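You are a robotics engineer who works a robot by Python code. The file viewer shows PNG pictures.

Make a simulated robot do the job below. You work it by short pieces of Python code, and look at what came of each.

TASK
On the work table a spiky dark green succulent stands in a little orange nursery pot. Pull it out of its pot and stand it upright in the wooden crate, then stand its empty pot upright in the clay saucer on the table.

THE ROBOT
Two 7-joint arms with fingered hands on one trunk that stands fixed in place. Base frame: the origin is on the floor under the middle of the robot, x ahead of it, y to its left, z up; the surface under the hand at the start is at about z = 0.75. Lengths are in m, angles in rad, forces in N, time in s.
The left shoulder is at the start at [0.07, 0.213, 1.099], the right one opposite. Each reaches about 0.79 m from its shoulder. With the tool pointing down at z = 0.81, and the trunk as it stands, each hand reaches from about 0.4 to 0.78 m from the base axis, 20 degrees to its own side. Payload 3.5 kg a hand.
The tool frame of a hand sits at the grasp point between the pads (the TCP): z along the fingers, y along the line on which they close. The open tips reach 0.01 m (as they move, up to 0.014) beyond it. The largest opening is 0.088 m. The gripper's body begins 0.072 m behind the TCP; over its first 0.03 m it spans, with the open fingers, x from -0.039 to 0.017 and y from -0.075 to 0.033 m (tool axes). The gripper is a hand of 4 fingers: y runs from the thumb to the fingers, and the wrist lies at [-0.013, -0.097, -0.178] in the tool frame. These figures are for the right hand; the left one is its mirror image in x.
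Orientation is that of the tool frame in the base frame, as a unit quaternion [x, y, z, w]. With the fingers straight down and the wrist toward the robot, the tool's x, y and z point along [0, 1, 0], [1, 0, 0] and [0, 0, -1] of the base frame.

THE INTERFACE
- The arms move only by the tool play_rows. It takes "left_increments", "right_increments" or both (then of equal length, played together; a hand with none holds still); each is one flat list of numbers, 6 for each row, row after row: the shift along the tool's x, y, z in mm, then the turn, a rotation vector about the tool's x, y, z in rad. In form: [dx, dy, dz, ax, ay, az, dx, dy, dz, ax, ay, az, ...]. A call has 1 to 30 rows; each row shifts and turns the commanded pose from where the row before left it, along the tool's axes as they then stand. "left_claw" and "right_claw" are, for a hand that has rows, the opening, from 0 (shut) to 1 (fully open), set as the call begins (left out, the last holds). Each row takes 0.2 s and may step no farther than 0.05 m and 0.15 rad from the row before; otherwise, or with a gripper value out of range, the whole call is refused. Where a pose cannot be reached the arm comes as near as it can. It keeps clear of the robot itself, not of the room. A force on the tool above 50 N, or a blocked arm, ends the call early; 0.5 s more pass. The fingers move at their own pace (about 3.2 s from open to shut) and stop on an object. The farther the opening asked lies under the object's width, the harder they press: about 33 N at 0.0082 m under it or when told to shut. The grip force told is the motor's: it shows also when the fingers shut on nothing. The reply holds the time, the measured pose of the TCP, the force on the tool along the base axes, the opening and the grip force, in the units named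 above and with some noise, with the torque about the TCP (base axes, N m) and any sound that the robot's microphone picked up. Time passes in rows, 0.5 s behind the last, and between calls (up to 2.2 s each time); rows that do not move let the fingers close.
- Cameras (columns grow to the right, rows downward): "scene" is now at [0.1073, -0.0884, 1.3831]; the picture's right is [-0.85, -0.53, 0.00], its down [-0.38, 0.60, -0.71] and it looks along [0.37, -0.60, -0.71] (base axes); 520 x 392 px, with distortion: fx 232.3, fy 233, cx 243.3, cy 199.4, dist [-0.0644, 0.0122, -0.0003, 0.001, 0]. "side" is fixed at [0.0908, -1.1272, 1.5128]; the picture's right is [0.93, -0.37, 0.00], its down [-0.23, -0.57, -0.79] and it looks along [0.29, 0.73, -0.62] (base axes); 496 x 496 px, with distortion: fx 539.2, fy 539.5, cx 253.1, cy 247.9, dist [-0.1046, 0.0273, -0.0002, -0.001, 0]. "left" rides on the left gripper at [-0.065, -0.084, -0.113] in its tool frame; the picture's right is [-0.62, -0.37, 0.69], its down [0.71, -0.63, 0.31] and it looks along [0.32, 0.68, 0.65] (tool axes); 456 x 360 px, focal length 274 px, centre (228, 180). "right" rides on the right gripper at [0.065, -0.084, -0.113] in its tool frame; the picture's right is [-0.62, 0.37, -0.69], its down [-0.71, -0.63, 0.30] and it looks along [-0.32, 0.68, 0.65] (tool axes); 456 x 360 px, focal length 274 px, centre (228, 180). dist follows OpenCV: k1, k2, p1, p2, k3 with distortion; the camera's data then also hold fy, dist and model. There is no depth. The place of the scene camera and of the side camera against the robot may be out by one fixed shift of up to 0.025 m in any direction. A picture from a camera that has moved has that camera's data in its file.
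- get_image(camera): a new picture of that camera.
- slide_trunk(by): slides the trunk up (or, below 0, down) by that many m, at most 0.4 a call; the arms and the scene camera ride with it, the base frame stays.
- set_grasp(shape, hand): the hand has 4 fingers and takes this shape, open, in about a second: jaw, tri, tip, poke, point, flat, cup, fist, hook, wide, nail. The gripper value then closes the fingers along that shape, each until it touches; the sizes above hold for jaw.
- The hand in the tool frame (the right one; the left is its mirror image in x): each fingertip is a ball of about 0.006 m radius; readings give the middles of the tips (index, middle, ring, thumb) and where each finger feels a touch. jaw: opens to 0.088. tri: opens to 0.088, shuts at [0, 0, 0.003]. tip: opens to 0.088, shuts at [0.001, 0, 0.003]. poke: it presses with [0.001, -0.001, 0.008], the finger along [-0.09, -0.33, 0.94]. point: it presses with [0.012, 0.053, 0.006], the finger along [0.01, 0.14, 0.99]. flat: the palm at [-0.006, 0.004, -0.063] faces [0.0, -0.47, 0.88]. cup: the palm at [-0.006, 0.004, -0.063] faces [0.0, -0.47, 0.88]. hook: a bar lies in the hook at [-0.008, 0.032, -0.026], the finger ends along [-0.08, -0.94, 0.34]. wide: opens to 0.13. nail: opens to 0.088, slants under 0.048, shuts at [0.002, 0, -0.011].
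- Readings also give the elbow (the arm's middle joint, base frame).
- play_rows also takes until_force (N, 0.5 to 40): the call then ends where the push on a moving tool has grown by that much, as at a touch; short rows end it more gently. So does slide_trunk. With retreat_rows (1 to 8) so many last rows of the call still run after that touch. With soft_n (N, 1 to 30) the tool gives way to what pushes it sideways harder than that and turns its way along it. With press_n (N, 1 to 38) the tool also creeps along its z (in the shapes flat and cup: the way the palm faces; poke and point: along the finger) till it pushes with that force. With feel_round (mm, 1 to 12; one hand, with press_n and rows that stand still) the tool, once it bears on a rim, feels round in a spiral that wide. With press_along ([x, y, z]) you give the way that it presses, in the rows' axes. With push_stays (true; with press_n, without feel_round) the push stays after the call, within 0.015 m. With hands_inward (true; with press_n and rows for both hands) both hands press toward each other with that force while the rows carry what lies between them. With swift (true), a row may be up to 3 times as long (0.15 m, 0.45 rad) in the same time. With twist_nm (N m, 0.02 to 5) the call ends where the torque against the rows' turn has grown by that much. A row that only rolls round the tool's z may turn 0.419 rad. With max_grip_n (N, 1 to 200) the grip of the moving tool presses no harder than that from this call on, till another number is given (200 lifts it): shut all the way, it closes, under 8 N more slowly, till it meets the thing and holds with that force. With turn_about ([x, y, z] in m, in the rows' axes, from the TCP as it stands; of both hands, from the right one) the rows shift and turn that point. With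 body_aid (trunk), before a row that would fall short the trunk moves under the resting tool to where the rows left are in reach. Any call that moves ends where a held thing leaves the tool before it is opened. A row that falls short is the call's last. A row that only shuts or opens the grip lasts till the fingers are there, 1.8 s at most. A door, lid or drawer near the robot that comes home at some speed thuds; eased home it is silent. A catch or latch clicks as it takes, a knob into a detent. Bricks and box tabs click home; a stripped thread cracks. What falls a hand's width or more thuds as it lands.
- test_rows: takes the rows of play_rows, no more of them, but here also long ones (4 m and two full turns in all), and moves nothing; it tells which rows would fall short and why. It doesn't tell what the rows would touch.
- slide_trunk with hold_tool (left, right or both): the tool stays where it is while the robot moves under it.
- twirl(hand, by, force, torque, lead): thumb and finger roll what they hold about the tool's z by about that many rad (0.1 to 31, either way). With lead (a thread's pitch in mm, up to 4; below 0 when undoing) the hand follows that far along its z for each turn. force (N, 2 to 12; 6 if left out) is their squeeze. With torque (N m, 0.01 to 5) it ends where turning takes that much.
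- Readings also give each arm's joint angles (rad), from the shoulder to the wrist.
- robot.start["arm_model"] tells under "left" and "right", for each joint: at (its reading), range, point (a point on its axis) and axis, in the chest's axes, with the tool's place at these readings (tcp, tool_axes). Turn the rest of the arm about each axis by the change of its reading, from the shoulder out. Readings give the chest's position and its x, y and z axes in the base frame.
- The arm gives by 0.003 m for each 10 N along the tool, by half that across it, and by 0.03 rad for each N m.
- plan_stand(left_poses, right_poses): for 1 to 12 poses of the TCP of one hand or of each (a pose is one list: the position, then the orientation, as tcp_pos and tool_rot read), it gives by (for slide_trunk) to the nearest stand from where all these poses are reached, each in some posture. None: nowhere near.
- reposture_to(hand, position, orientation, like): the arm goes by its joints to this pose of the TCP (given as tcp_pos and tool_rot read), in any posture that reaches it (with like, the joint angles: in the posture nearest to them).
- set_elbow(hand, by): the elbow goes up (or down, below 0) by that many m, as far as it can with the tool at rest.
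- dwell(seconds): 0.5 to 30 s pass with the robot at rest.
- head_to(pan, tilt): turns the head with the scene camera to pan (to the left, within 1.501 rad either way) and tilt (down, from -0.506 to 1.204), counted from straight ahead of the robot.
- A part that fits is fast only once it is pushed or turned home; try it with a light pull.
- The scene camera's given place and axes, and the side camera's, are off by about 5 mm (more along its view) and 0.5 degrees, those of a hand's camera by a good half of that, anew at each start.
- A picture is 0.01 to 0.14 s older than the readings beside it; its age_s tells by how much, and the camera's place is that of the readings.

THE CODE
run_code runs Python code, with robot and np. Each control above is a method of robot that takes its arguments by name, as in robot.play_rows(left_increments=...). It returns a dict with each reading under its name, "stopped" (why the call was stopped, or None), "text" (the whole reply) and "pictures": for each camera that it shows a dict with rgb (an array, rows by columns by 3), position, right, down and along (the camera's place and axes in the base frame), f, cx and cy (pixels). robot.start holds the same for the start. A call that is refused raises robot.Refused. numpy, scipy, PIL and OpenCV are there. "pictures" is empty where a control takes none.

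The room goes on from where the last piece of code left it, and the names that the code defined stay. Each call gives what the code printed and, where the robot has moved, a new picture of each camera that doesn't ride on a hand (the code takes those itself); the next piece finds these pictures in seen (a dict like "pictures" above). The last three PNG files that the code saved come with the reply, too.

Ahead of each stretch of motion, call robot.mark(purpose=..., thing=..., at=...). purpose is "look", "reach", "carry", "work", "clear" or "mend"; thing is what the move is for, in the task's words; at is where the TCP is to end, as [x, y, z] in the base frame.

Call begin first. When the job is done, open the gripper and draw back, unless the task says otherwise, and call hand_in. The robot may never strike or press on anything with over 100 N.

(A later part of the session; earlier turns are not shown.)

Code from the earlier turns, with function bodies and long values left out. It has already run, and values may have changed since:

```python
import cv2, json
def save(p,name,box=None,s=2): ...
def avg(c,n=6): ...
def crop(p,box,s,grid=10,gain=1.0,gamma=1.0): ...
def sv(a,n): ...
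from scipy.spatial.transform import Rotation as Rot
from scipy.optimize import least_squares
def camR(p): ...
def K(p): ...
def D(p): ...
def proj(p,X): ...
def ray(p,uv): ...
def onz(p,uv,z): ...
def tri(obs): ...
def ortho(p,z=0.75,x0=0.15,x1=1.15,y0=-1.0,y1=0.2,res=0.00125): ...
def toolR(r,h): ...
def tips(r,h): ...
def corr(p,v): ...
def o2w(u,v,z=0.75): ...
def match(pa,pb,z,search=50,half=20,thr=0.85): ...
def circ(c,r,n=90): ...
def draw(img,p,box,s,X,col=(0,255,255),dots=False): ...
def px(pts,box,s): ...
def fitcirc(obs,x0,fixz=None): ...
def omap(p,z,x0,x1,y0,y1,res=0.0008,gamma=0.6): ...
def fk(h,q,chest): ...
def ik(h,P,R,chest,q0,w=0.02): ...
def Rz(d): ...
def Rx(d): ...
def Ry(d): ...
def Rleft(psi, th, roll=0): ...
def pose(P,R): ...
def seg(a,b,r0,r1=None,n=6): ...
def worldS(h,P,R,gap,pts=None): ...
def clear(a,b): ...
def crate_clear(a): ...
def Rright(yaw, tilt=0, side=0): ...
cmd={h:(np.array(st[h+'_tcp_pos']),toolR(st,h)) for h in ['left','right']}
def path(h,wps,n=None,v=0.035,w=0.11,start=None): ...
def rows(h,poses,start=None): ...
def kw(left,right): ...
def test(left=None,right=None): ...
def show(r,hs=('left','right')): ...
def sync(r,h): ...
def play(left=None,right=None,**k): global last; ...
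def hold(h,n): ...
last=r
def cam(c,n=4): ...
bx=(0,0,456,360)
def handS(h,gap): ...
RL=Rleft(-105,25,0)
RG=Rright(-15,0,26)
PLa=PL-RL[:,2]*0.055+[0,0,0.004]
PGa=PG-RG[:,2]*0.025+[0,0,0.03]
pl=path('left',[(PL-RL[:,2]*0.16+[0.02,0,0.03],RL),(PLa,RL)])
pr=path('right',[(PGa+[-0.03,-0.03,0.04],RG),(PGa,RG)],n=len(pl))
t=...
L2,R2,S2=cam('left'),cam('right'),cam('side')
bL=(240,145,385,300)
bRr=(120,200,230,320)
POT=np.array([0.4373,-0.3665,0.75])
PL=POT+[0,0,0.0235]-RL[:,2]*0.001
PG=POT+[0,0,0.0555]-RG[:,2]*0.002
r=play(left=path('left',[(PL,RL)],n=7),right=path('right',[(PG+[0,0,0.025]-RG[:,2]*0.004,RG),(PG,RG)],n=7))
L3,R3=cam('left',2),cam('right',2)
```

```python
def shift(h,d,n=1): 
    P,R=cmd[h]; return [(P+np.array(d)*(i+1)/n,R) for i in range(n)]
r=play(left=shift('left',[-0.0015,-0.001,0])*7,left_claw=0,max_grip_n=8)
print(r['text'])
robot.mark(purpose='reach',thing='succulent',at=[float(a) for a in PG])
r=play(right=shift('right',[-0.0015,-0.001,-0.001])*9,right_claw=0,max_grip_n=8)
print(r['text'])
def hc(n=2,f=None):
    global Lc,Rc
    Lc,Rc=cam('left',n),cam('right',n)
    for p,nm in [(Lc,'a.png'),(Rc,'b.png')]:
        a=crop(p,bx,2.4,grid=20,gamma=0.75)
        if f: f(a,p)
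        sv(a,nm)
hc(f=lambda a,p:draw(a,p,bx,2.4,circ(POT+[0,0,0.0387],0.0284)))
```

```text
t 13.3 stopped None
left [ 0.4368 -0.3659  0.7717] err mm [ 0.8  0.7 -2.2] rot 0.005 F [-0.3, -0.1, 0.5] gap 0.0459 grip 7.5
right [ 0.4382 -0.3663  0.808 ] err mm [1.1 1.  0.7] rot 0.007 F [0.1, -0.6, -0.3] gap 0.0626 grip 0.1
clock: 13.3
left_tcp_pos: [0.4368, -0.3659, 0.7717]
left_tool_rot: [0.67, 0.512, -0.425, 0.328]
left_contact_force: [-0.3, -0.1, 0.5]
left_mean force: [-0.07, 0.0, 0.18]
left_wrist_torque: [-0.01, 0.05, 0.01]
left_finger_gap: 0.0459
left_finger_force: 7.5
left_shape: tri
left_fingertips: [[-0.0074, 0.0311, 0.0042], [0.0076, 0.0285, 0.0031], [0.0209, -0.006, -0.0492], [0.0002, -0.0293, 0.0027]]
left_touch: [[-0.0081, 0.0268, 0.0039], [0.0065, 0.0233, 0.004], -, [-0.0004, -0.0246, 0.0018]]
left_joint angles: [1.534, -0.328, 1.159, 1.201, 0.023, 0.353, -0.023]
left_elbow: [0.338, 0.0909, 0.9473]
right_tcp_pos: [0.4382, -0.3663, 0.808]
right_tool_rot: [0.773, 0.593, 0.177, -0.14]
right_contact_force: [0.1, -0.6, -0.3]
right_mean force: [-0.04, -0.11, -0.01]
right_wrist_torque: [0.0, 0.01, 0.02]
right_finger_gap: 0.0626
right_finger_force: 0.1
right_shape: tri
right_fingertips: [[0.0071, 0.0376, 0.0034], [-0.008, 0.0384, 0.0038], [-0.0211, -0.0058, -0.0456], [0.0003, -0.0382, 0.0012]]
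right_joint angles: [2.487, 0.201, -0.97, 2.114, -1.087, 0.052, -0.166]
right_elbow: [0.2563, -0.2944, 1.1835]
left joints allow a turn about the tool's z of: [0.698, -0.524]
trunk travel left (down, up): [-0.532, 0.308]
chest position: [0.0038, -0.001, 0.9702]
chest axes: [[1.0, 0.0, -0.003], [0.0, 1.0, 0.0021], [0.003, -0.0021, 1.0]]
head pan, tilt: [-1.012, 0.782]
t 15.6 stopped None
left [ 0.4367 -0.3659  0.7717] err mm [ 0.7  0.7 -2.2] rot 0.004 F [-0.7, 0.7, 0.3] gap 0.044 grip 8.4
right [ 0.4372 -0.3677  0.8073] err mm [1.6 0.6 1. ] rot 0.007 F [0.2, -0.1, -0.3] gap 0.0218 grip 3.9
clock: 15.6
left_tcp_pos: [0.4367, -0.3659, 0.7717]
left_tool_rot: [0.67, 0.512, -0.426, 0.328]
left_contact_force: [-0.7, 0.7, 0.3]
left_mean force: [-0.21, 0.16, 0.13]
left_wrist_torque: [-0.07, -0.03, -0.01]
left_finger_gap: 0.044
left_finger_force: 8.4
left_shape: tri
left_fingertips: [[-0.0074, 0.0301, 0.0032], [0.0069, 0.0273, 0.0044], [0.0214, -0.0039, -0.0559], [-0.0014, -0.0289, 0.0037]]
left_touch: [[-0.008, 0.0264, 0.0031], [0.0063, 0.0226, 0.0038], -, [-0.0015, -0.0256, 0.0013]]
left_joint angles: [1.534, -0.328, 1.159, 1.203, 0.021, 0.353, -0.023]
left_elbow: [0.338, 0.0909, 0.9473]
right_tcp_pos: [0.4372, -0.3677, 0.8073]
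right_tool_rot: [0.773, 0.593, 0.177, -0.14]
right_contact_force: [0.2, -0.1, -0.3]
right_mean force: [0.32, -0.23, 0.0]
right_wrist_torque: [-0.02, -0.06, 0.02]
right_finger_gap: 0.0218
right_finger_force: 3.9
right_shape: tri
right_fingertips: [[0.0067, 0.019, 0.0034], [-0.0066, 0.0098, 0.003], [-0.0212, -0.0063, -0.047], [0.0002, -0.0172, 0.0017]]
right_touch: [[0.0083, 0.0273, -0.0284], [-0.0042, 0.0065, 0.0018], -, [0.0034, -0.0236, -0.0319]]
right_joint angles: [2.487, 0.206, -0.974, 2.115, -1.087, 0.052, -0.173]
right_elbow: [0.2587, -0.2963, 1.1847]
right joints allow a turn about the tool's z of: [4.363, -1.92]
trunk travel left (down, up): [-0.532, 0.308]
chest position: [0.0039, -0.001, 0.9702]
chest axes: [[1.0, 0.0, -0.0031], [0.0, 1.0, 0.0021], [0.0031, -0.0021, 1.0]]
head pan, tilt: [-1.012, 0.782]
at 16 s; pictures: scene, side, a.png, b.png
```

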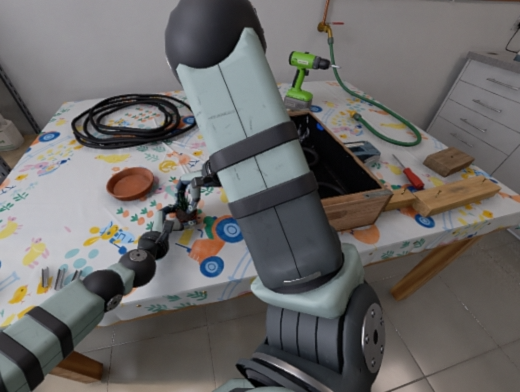

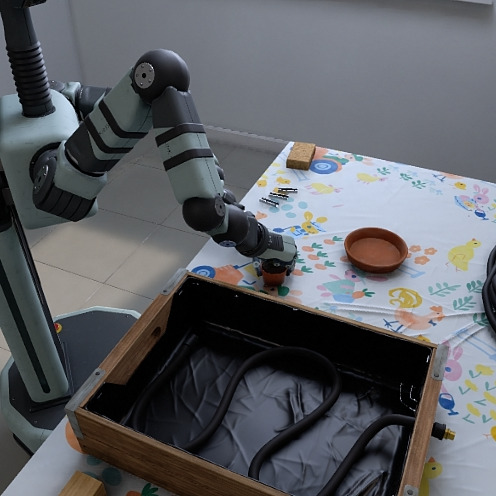

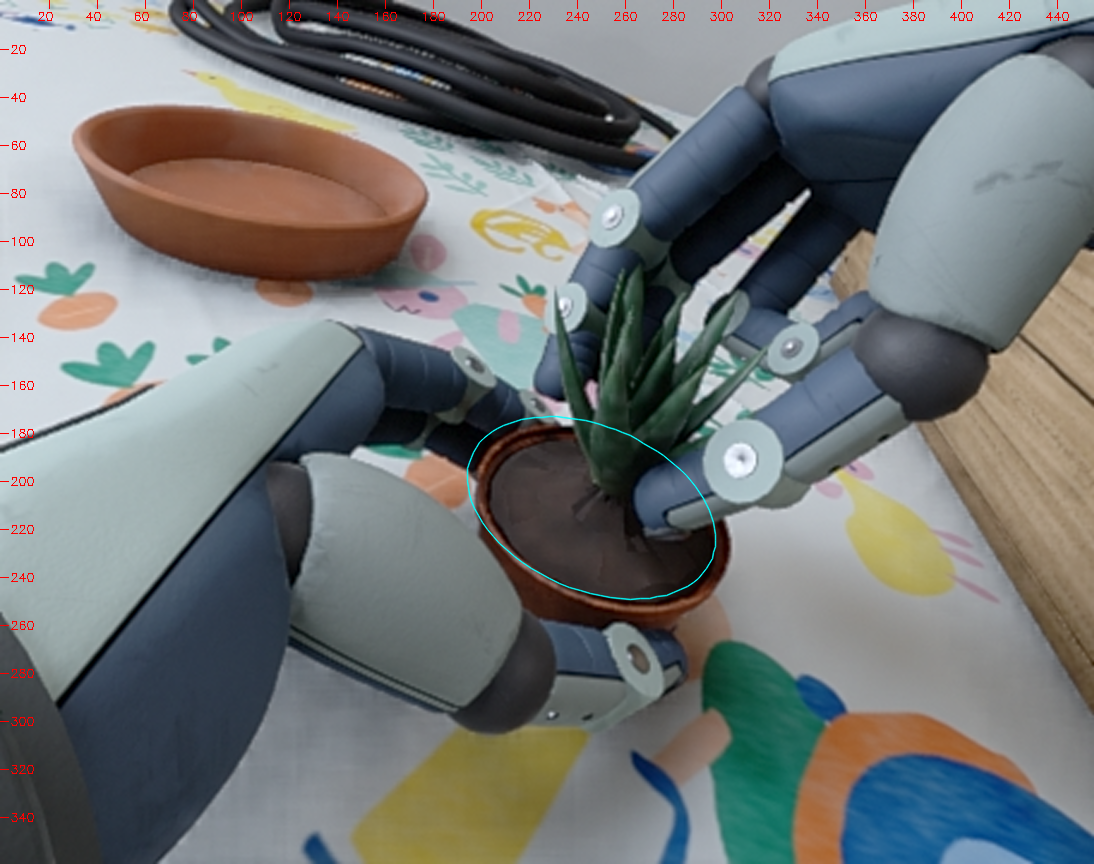

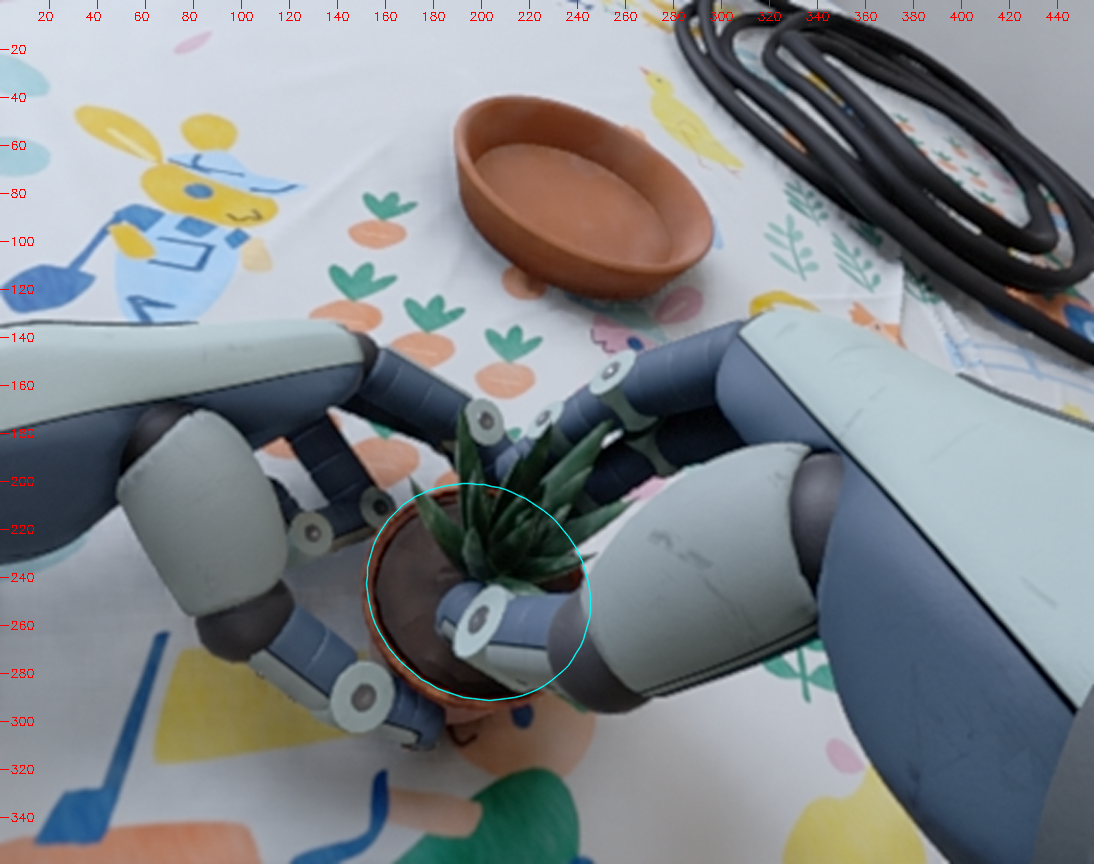

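```python
robot.mark(purpose='work',thing='succulent',at=[float(a) for a in cmd['right'][0]+[0,0,0.05]])
r=play(right=shift('right',[0,0,0.012],8),until_force=10)
def det(r):
    for h in ['left','right']: print(h,'tips',r[h+'_fingertips'],'touch',r.get(h+'_touch'),'mean',r.get(h+'_mean force'),'T',r[h+'_wrist_torque'])
    print([l for l in r['text'].split('\n') if not l.startswith(('left_','right_','chest','head','trunk'))])
det(r)
hc(f=lambda a,p:draw(a,p,bx,2.4,circ(POT+[0,0,0.0387],0.0284)))
```

```text
t 17.5 stopped None
left [ 0.4371 -0.3658  0.7718] err mm [ 1.1  0.8 -2.1] rot 0.004 F [0.7, 1.0, 0.4] gap 0.0449 grip 8.1
right [ 0.4372 -0.3678  0.8187] err mm [1.6 0.5 0.4] rot 0.007 F [0.5, -0.4, -0.2] gap 0.019 grip 6.0
left tips [[-0.0074, 0.0301, 0.0032], [0.0065, 0.0264, 0.0027], [0.0212, -0.0031, -0.0553], [0.0, -0.0285, 0.0019]] touch [[-0.008, 0.0256, 0.0034], [0.0056, 0.0235, 0.0026], None, [-0.0011, -0.0255, 0.0016]] mean None T [0.01, 0.02, -0.03]
right tips [[0.0075, 0.0175, 0.003], [-0.0084, 0.0092, 0.0028], [-0.0209, -0.0039, -0.055], [-0.0003, -0.0157, 0.0018]] touch [[0.0064, 0.027, -0.0279], [-0.0071, 0.006, 0.0036], None, [0.0011, -0.011, 0.0007]] mean None T [0.02, -0.01, 0.0]
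['clock: 17.5', "right joints allow a turn about the tool's z of: [4.363, -1.92]"]
at 18 s; pictures: scene, side, a.png, b.png
```

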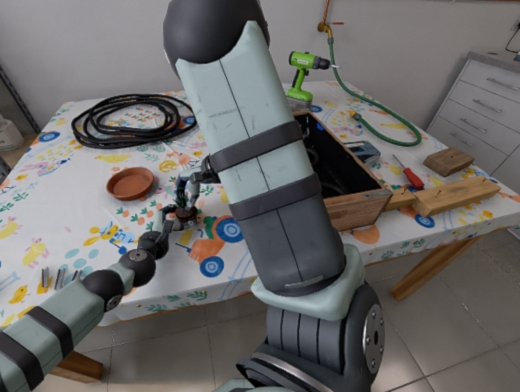

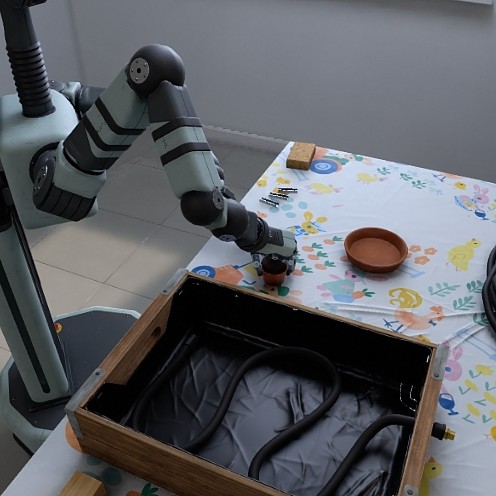

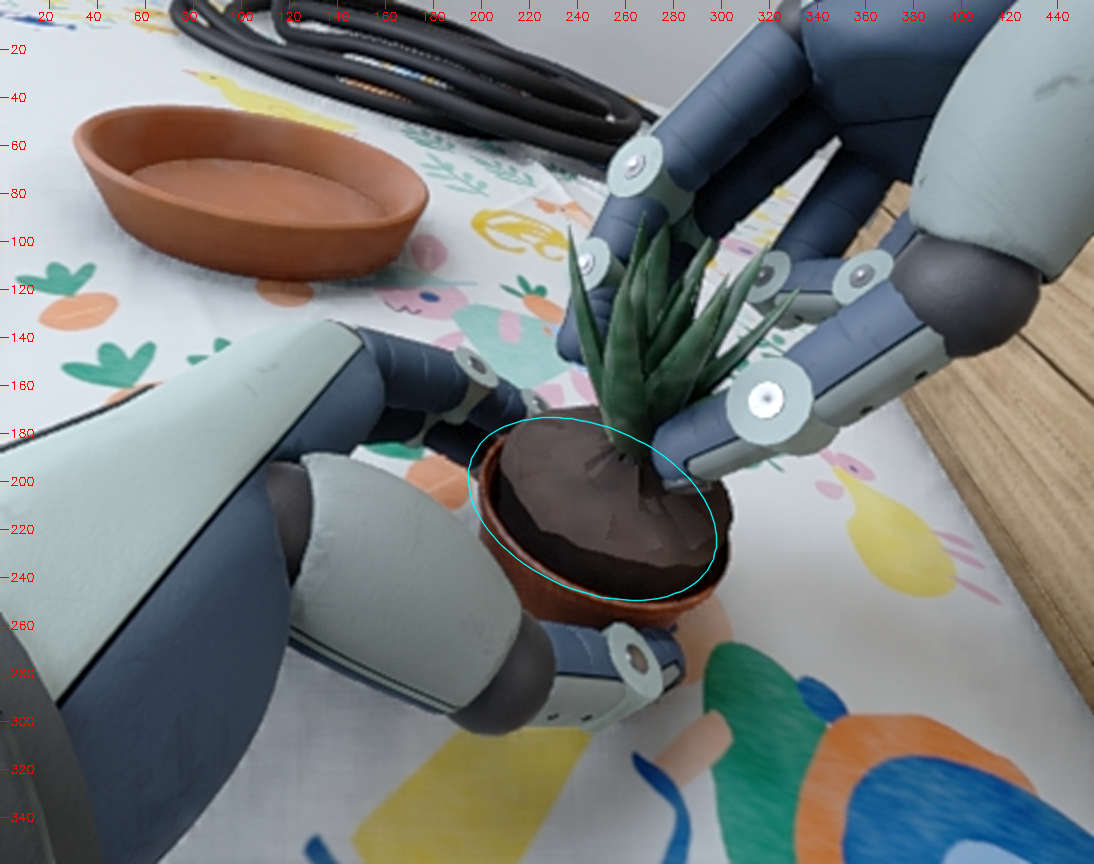

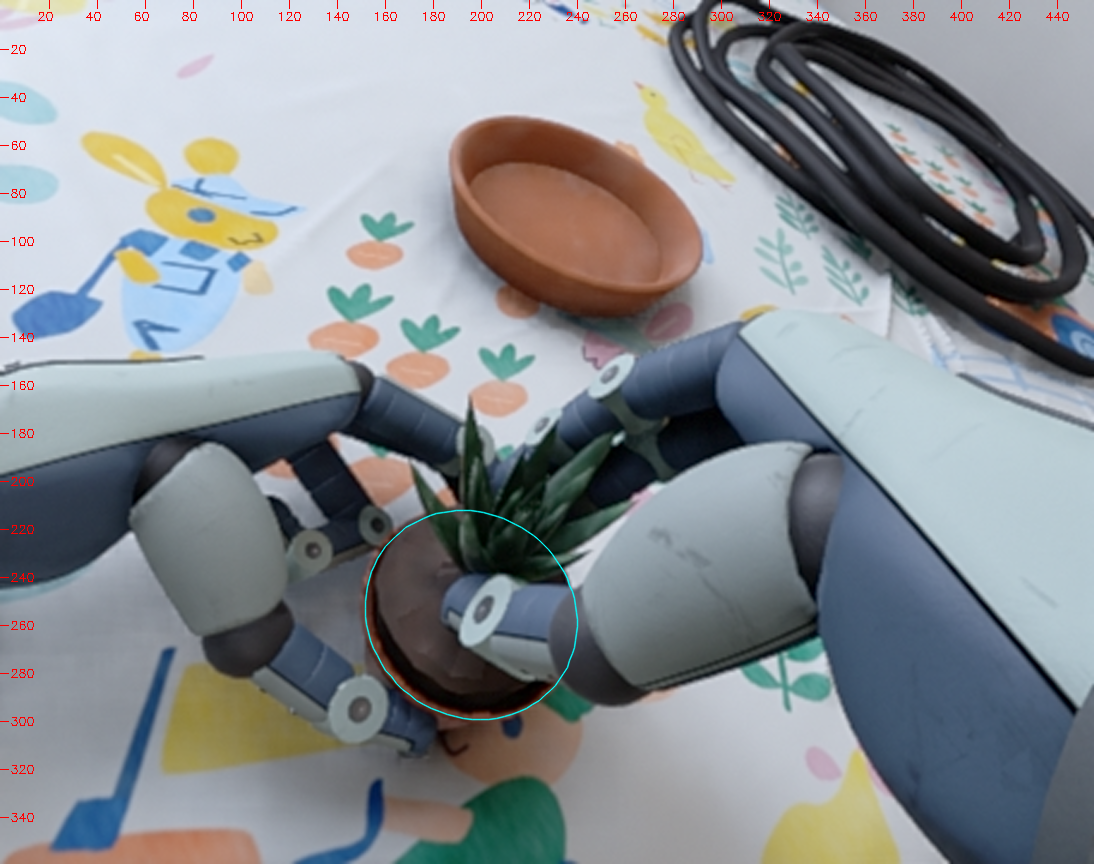

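```python
P,R=cmd['right']
r=play(right=path('right',[(P+[0,0,0.045],R)],n=8))
det(r)
hc(3); S4=cam('side'); C4=cam('scene'); r4=r; L4,R4=Lc,Rc
sv(np.hstack([crop(S4,(245,205,310,295),9,gamma=0.6),crop(C4,(160,165,215,232),12,gamma=0.6)[:810].copy() if False else cv2.resize(crop(C4,(160,165,214,233),12,gamma=0.6),(643,810))]),'c.png')
```

```text
t 19.4 stopped None
left [ 0.437  -0.3659  0.7717] err mm [ 1.   0.7 -2.2] rot 0.004 F [-0.6, 0.0, -0.5] gap 0.0449 grip 8.2
right [ 0.4382 -0.3681  0.8636] err mm [2.6 0.2 0.3] rot 0.007 F [0.1, 0.2, -0.1] gap 0.0177 grip 8.1
left tips [[-0.0074, 0.0301, 0.0032], [0.0065, 0.0264, 0.0027], [0.0212, -0.0031, -0.0553], [0.0, -0.0285, 0.0019]] touch [[-0.0084, 0.0263, 0.0036], [0.0057, 0.023, 0.0023], None, [-0.001, -0.0243, 0.0023]] mean None T [-0.01, -0.02, 0.04]
right tips [[0.0067, 0.0159, 0.0033], [-0.0077, 0.0081, 0.0024], [-0.0209, -0.0039, -0.055], [0.0002, -0.0153, 0.0021]] touch [[0.0071, 0.0244, -0.029], [-0.0067, 0.0057, 0.0042], None, [0.001, -0.0107, 0.0001]] mean None T [0.01, -0.01, 0.03]
['clock: 19.4', "right joints allow a turn about the tool's z of: [4.363, -1.745]"]
at 19 s; pictures: scene, side, a.png, b.png, c.png
```

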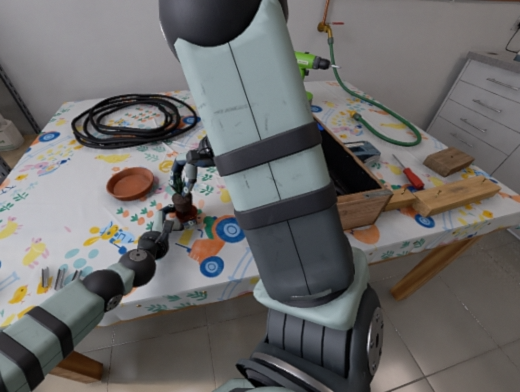

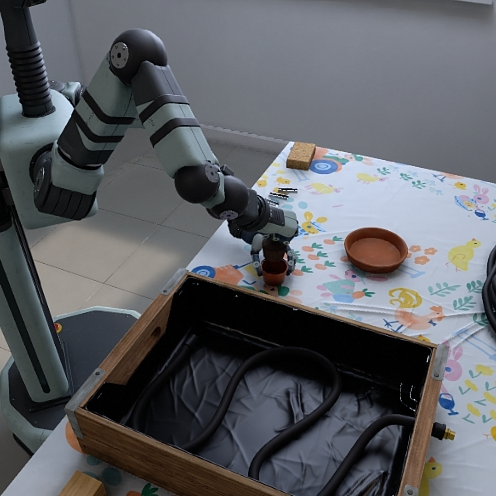

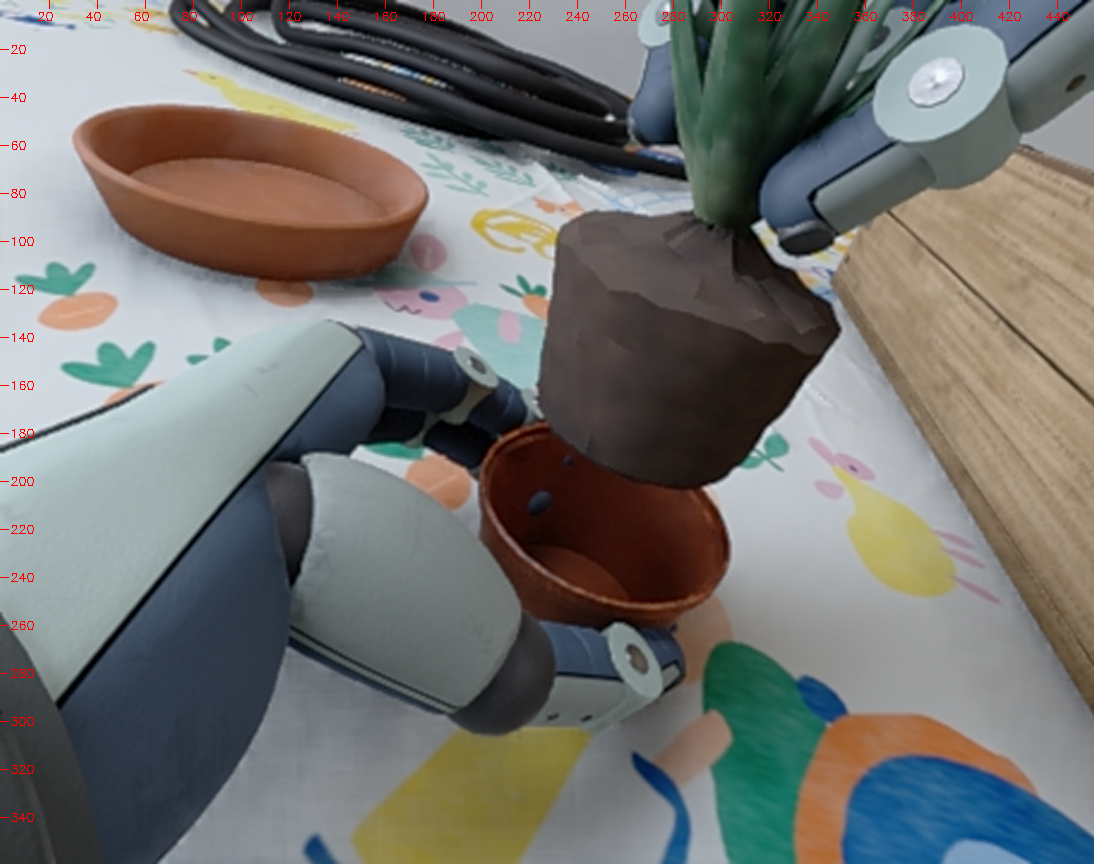

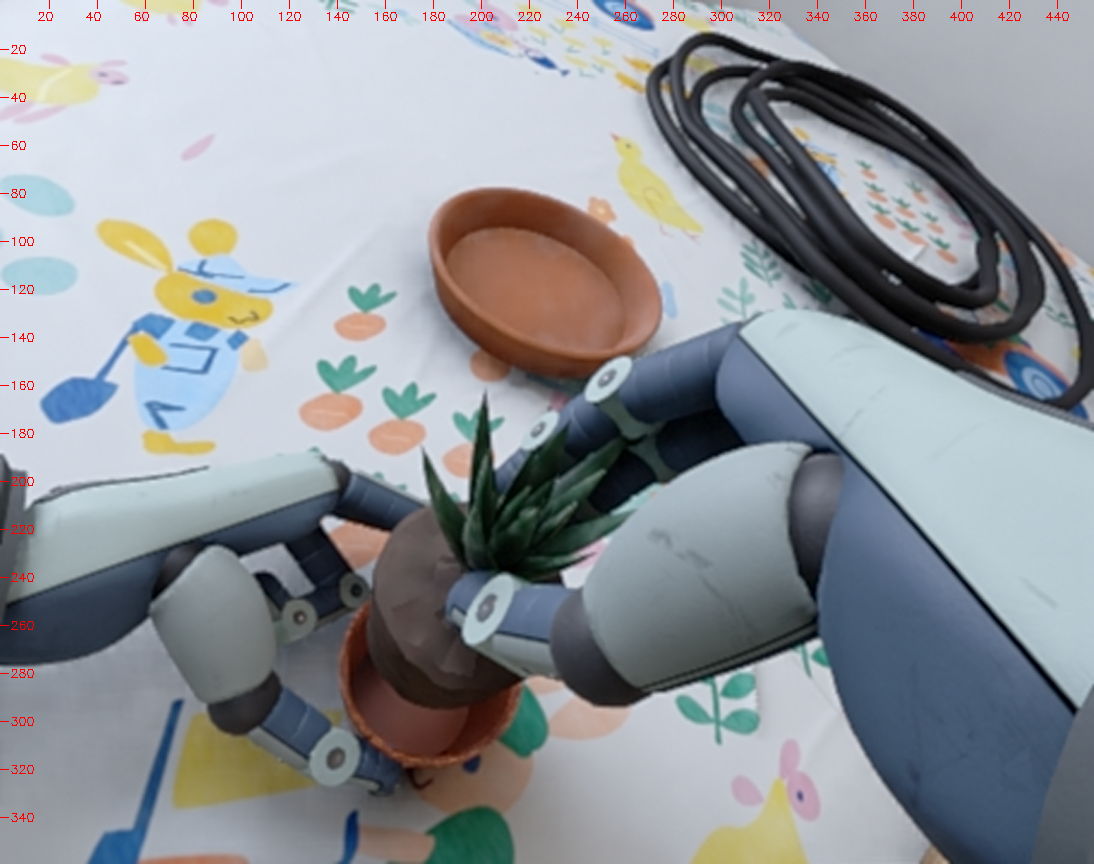

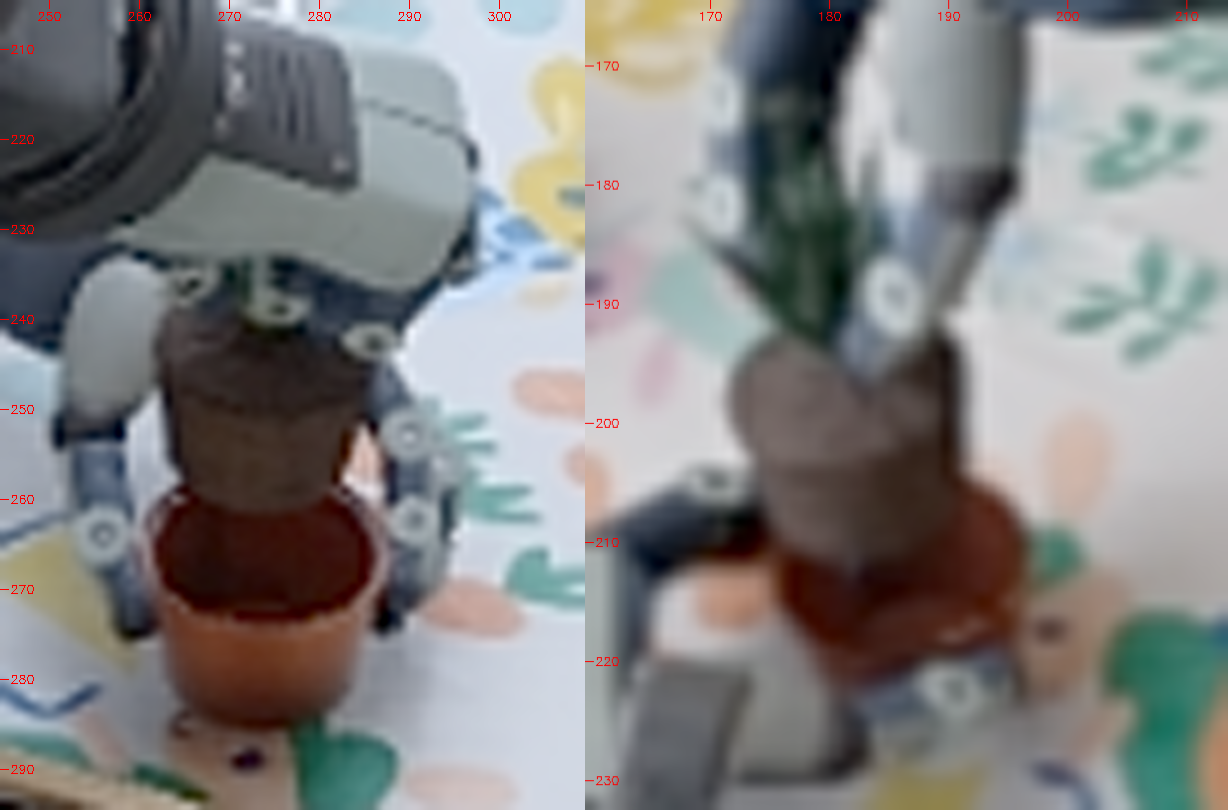

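```python
from scipy.spatial import ConvexHull
def cone(x):
    R=Rot.from_rotvec([x[3],x[4],0]).as_matrix()
    return circ([0,0,0],x[5])@R.T+x[:3], circ([0,0,x[7]],x[6])@R.T+x[:3]
def sd(p,X,pts):
    eq=ConvexHull(proj(p,X)).equations; return (np.array(pts)@eq[:,:2].T+eq[:,2]).max(1)
bs=(245,205,310,295)
sil=[(L4,px([(555,250),(548,320),(539,395),(548,428),(590,460),(640,482),(700,487),(740,465),(790,400),(838,335),(570,218)],bx,2.4),1),
     (R4,px([(410,512),(380,555),(371,600),(368,645),(385,680),(420,703),(460,707),(500,693)],bx,2.4),1),
     (S4,px([(158,345),(167,420),(183,485),(255,515),(330,490),(352,430)],bs,9),2)]
top=[(L4,px([(570,258),(610,290),(700,325),(790,352)],bx,2.4),0.6),(S4,px([(255,412),(195,395),(330,400)],bs,9),1.5)]
def res(x):
    b,t=cone(x); return np.concatenate([sd(p,np.vstack([b,t]),l)*w for p,l,w in sil]+[sd(p,t,l)*w for p,l,w in top])
s=least_squares(res,[0.437,-0.367,0.808,0,0,0.02,0.025,0.032],x_scale=[.001]*3+[.02]*2+[.001]*3); xb=s.x; print(xb,np.degrees(xb[3:5]),s.fun.round(1))
ims=[]
for p,b,sc in [(L4,(200,60,360,220),4),(R4,(120,160,280,320),4),(S4,(235,215,315,295),8)]:
    a=crop(p,b,sc,gamma=0.6,grid=0)
    for c in cone(xb): draw(a,p,b,sc,c)
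    ims.append(a)
sv(np.hstack(ims),'a.png')
Rt=toolR(r4,'right');Pt=np.array(r4['right_tcp_pos'])
off=Rt.T@(xb[:3]-Pt); ax=Rt.T@Rot.from_rotvec([xb[3],xb[4],0]).apply([0,0,1]); print(off,ax,xb[:3]-Pt)
sv(crop(C4,(300,100,410,240),7,gamma=0.45),'b.png')
```

```text
[ 0.4336 -0.3644  0.8137 -0.0125  0.0137  0.0199  0.0245  0.0312] [-0.7182  0.7828] [-0.2 -0.5 -0.2  1.  -0.3  0.2  0.7  2.2  1.7  0.5 -1.   2.8 -0.6 -0.4  1.4 -0.7 -2.3 -1.6 -0.  -2.6 -2.  -1.3 -0.4 -0.4 -0.2  0.   0.2 -0.9  1.4 -0.9 -1.4
 -0.5]
[-0.0198 -0.0051  0.0459] [ 0.4536  0.0035 -0.8912] [-0.0046  0.0037 -0.0499]
at 19 s; pictures: a.png, b.png
```

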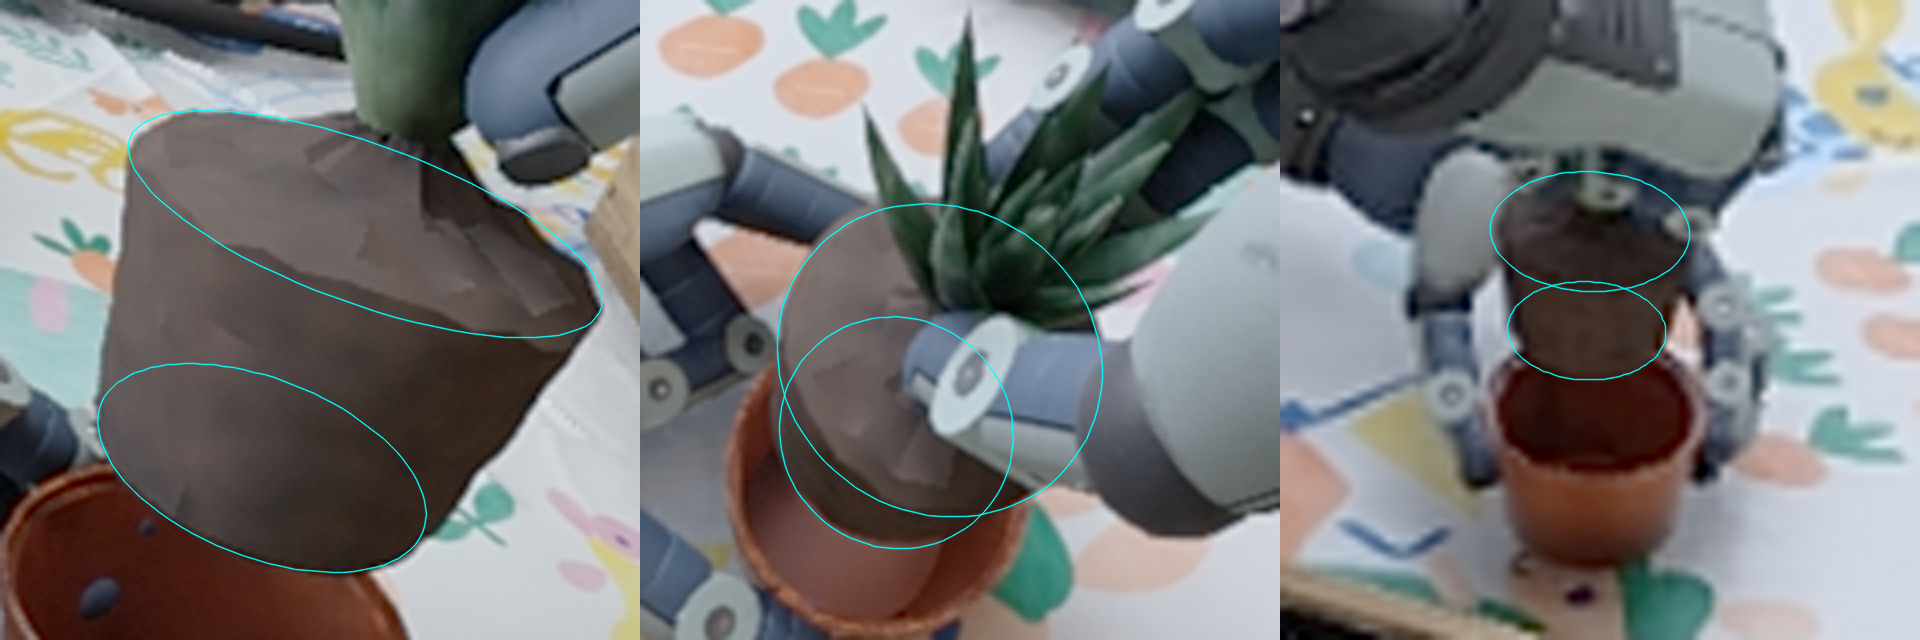

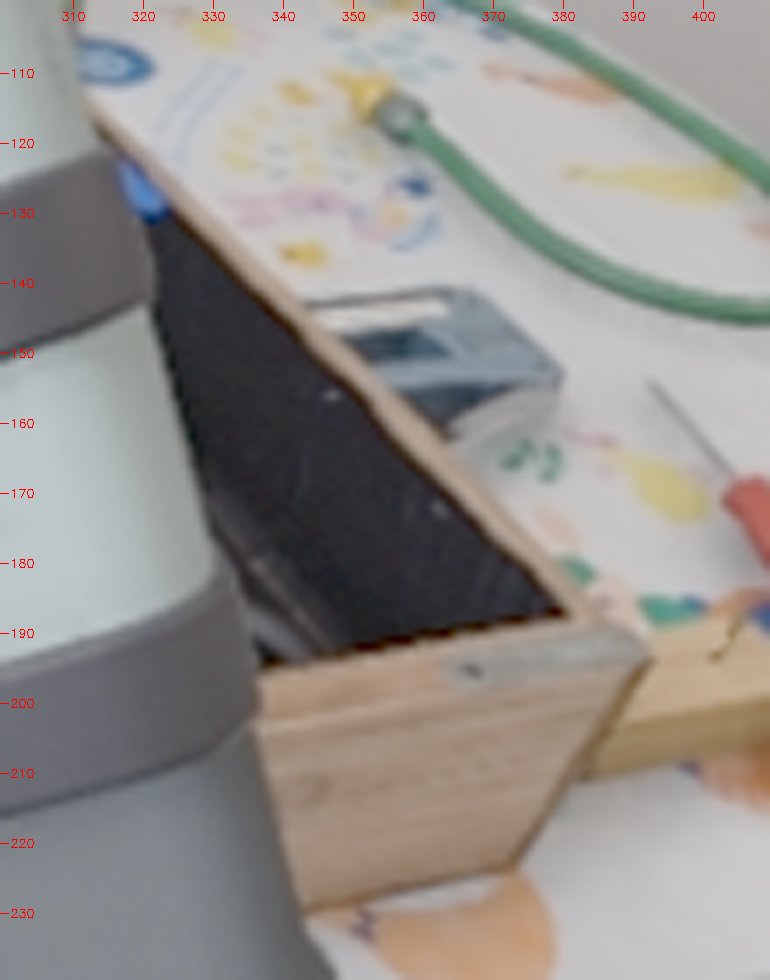

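```python
DROP=np.array([0.288,-0.655,0.765])
RDrop=Rright(-58,0,26)
PD=DROP-RDrop@off
P,R=cmd['right']
wp=[(P+[-0.012,-0.025,0.065],Rright(-20,0,26)),(np.array([0.365,-0.51,0.968]),Rright(-38,0,26)),(PD+[0.008,0.018,0.105],Rright(-55,0,26)),(PD+[0,0,0.028],RDrop)]
pr=path('right',wp,v=0.03)
for p,rr in pr:
    b=p+rr@off; print(p,*crate_clear(worldS('right',p,rr,0.02)),*crate_clear((np.array([[*(b+[0,0,0.015]),0.028]]),['ball'])))
t=robot.test_rows(**kw(None,pr+[(PD,RDrop)]))['text'];print(len(pr),t)
assert t.startswith('every row')
robot.mark(purpose='carry',thing='succulent',at=[float(a) for a in PD])
r=play(right=pr); det(r); r5=r
R5,S5,C5=cam('right'),cam('side'),cam('scene')
a=crop(R5,bx,2.4,grid=20,gamma=0.55); draw(a,R5,bx,2.4,circ(DROP,0.02)); sv(a,'a.png')
b5=(170,290,370,470)
a=crop(S5,b5,5,gamma=0.55); draw(a,S5,b5,5,circ(DROP,0.02)); draw(a,S5,b5,5,circ(np.array(r['right_tcp_pos'])+toolR(r,'right')@off,0.02),(255,255,0)); sv(a,'b.png')
```

```text
[ 0.4352 -0.3692  0.8682] 0.0892 wrist 0.1241 ball
[ 0.4337 -0.3724  0.8829] 0.0999 wrist 0.1209 ball
[ 0.4302 -0.3796  0.9053] 0.1166 wrist 0.1136 ball
[ 0.4248 -0.3908  0.9254] 0.1196 ring 0.1043 ball
[ 0.4177 -0.4054  0.9377] 0.116 ring 0.0926 ball
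[ 0.4075 -0.4257  0.9485] 0.1111 ring 0.0771 ball
[ 0.3955 -0.4497  0.9575] 0.1034 thumb 0.061 ball
[ 0.3827 -0.4751  0.9641] 0.095 middle 0.0478 ball
[ 0.3702 -0.4998  0.9676] 0.0914 middle 0.0405 ball
[ 0.3584 -0.523   0.9674] 0.0906 middle 0.0385 ball
[ 0.3452 -0.5484  0.9638] 0.0914 middle 0.0388 ball
[ 0.3314 -0.5748  0.9574] 0.0965 thumb 0.0477 ball
[ 0.3183 -0.6     0.9485] 0.1053 index 0.0628 ball
[ 0.3071 -0.6217  0.9378] 0.1156 thumb 0.0789 ball
[ 0.299  -0.6377  0.9257] 0.1235 thumb 0.0917 ball
[ 0.2946 -0.6473  0.9111] 0.1266 thumb 0.0993 ball
[ 0.2911 -0.6549  0.8877] 0.12 ring 0.1066 ball
[ 0.2893 -0.6592  0.8636] 0.1048 ring 0.1109 ball
[ 0.2888 -0.6604  0.8481] 0.0983 palm 0.1121 ball
[ 0.2887 -0.6606  0.843 ] 0.0966 palm 0.1122 ball
20 every row is in reach
right fingertips at the last pose, as now bent (base frame): [[0.305, -0.67, 0.815], [0.29, -0.67, 0.808], [0.252, -0.68, 0.855], [0.283, -0.647, 0.813]]
t 21.9 stopped stopped in row 10 (right hand): the held thing left the tool; the commanded pose is now the measured one
left [ 0.4361 -0.365   0.774 ] err mm [0.1 1.6 0.1] rot 0.004 F [-0.1, 0.4, -0.2] gap 0.0447 grip 8.5
right [ 0.3702 -0.5065  0.9661] err mm [ 81.5 154.1 123.1] rot 0.356 F [0.3, -0.4, -0.4] gap 0.0 grip 0.0
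left tips [[-0.0064, 0.0296, 0.0037], [0.0069, 0.0272, 0.0025], [0.0212, -0.0031, -0.0553], [0.0, -0.0285, 0.0019]] touch [[-0.0077, 0.0253, 0.0045], [0.0069, 0.0237, 0.0029], None, [-0.0017, -0.0235, 0.0019]] mean None T [0.02, -0.01, 0.01]
right tips [[0.0067, 0.0104, 0.0044], [-0.0075, 0.0023, 0.0026], [-0.0205, -0.0059, -0.0461], [0.0, -0.0076, 0.0023]] touch None mean None T [-0.02, 0.01, 0.0]
['clock: 21.9', "right joints allow a turn about the tool's z of: [2.793, -0.873]", 'heard: thud', 'stopped in row 10 (right hand): the held thing left the tool; the commanded pose is now the measured one']
at 22 s; pictures: scene, side, a.png, b.png
```

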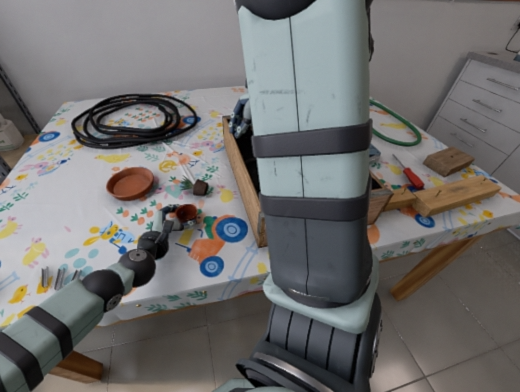

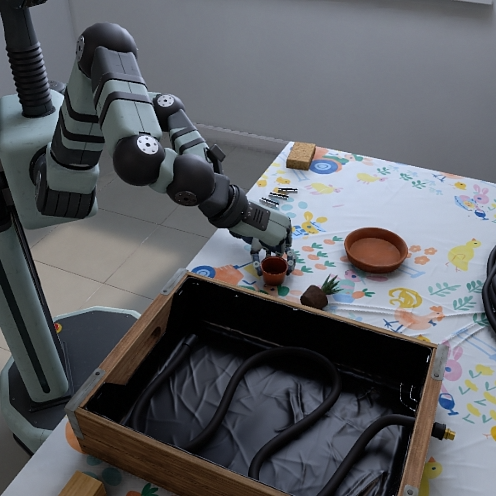

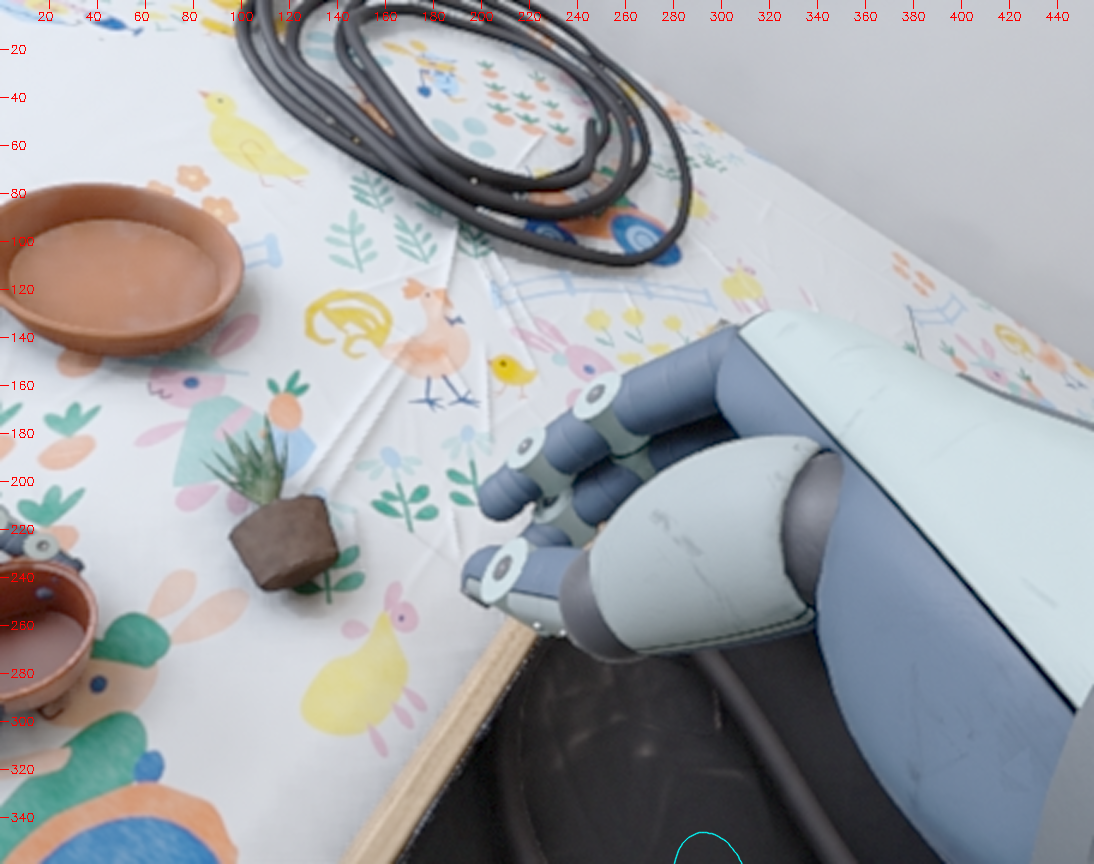

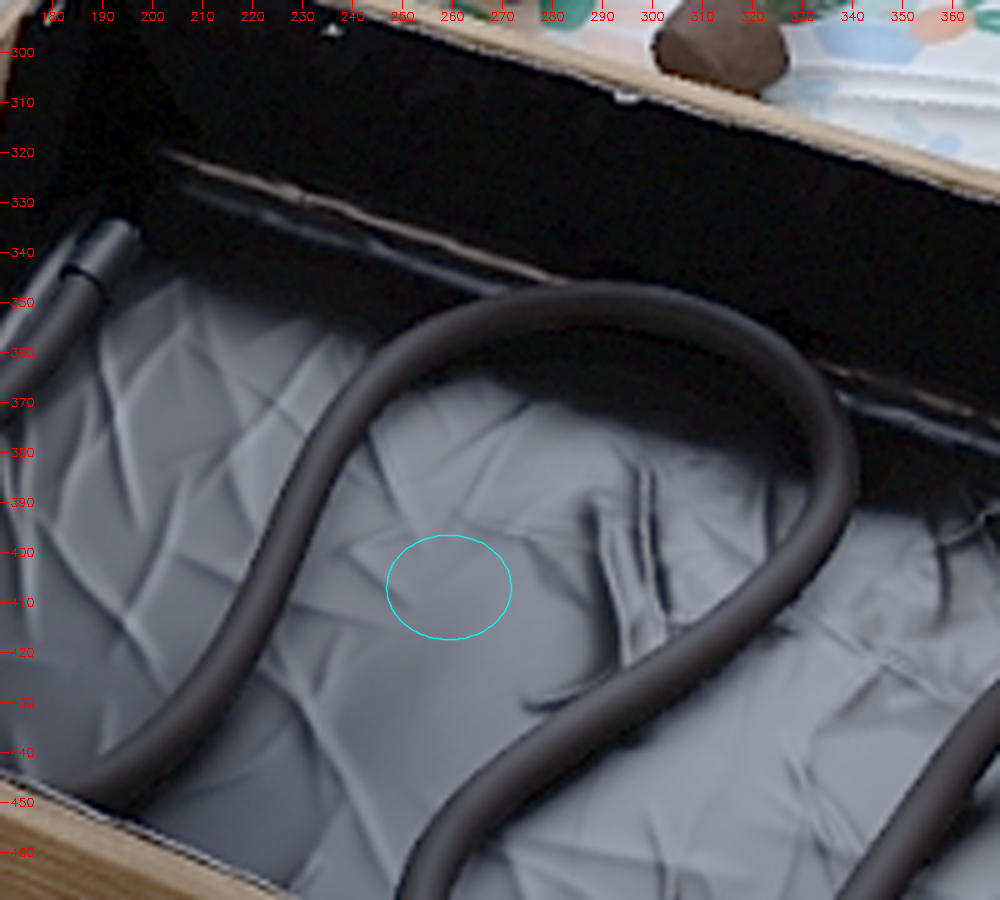

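```python
L5=cam('left',5);R5=cam('right',5);S5=cam('side',5);C5=cam('scene',5)
sv(crop(L5,bx,2.4,grid=20,gamma=0.7),'a.png')
b6=(75,160,165,260); sv(crop(R5,b6,9,gamma=0.6),'b.png')
b7=(290,265,350,315);b8=(168,160,218,210)
sv(np.hstack([crop(S5,b7,12,gamma=0.6),crop(C5,b8,12,gamma=0.6)]),'c.png')
```

```text
at 22 s; pictures: a.png, b.png, c.png
```

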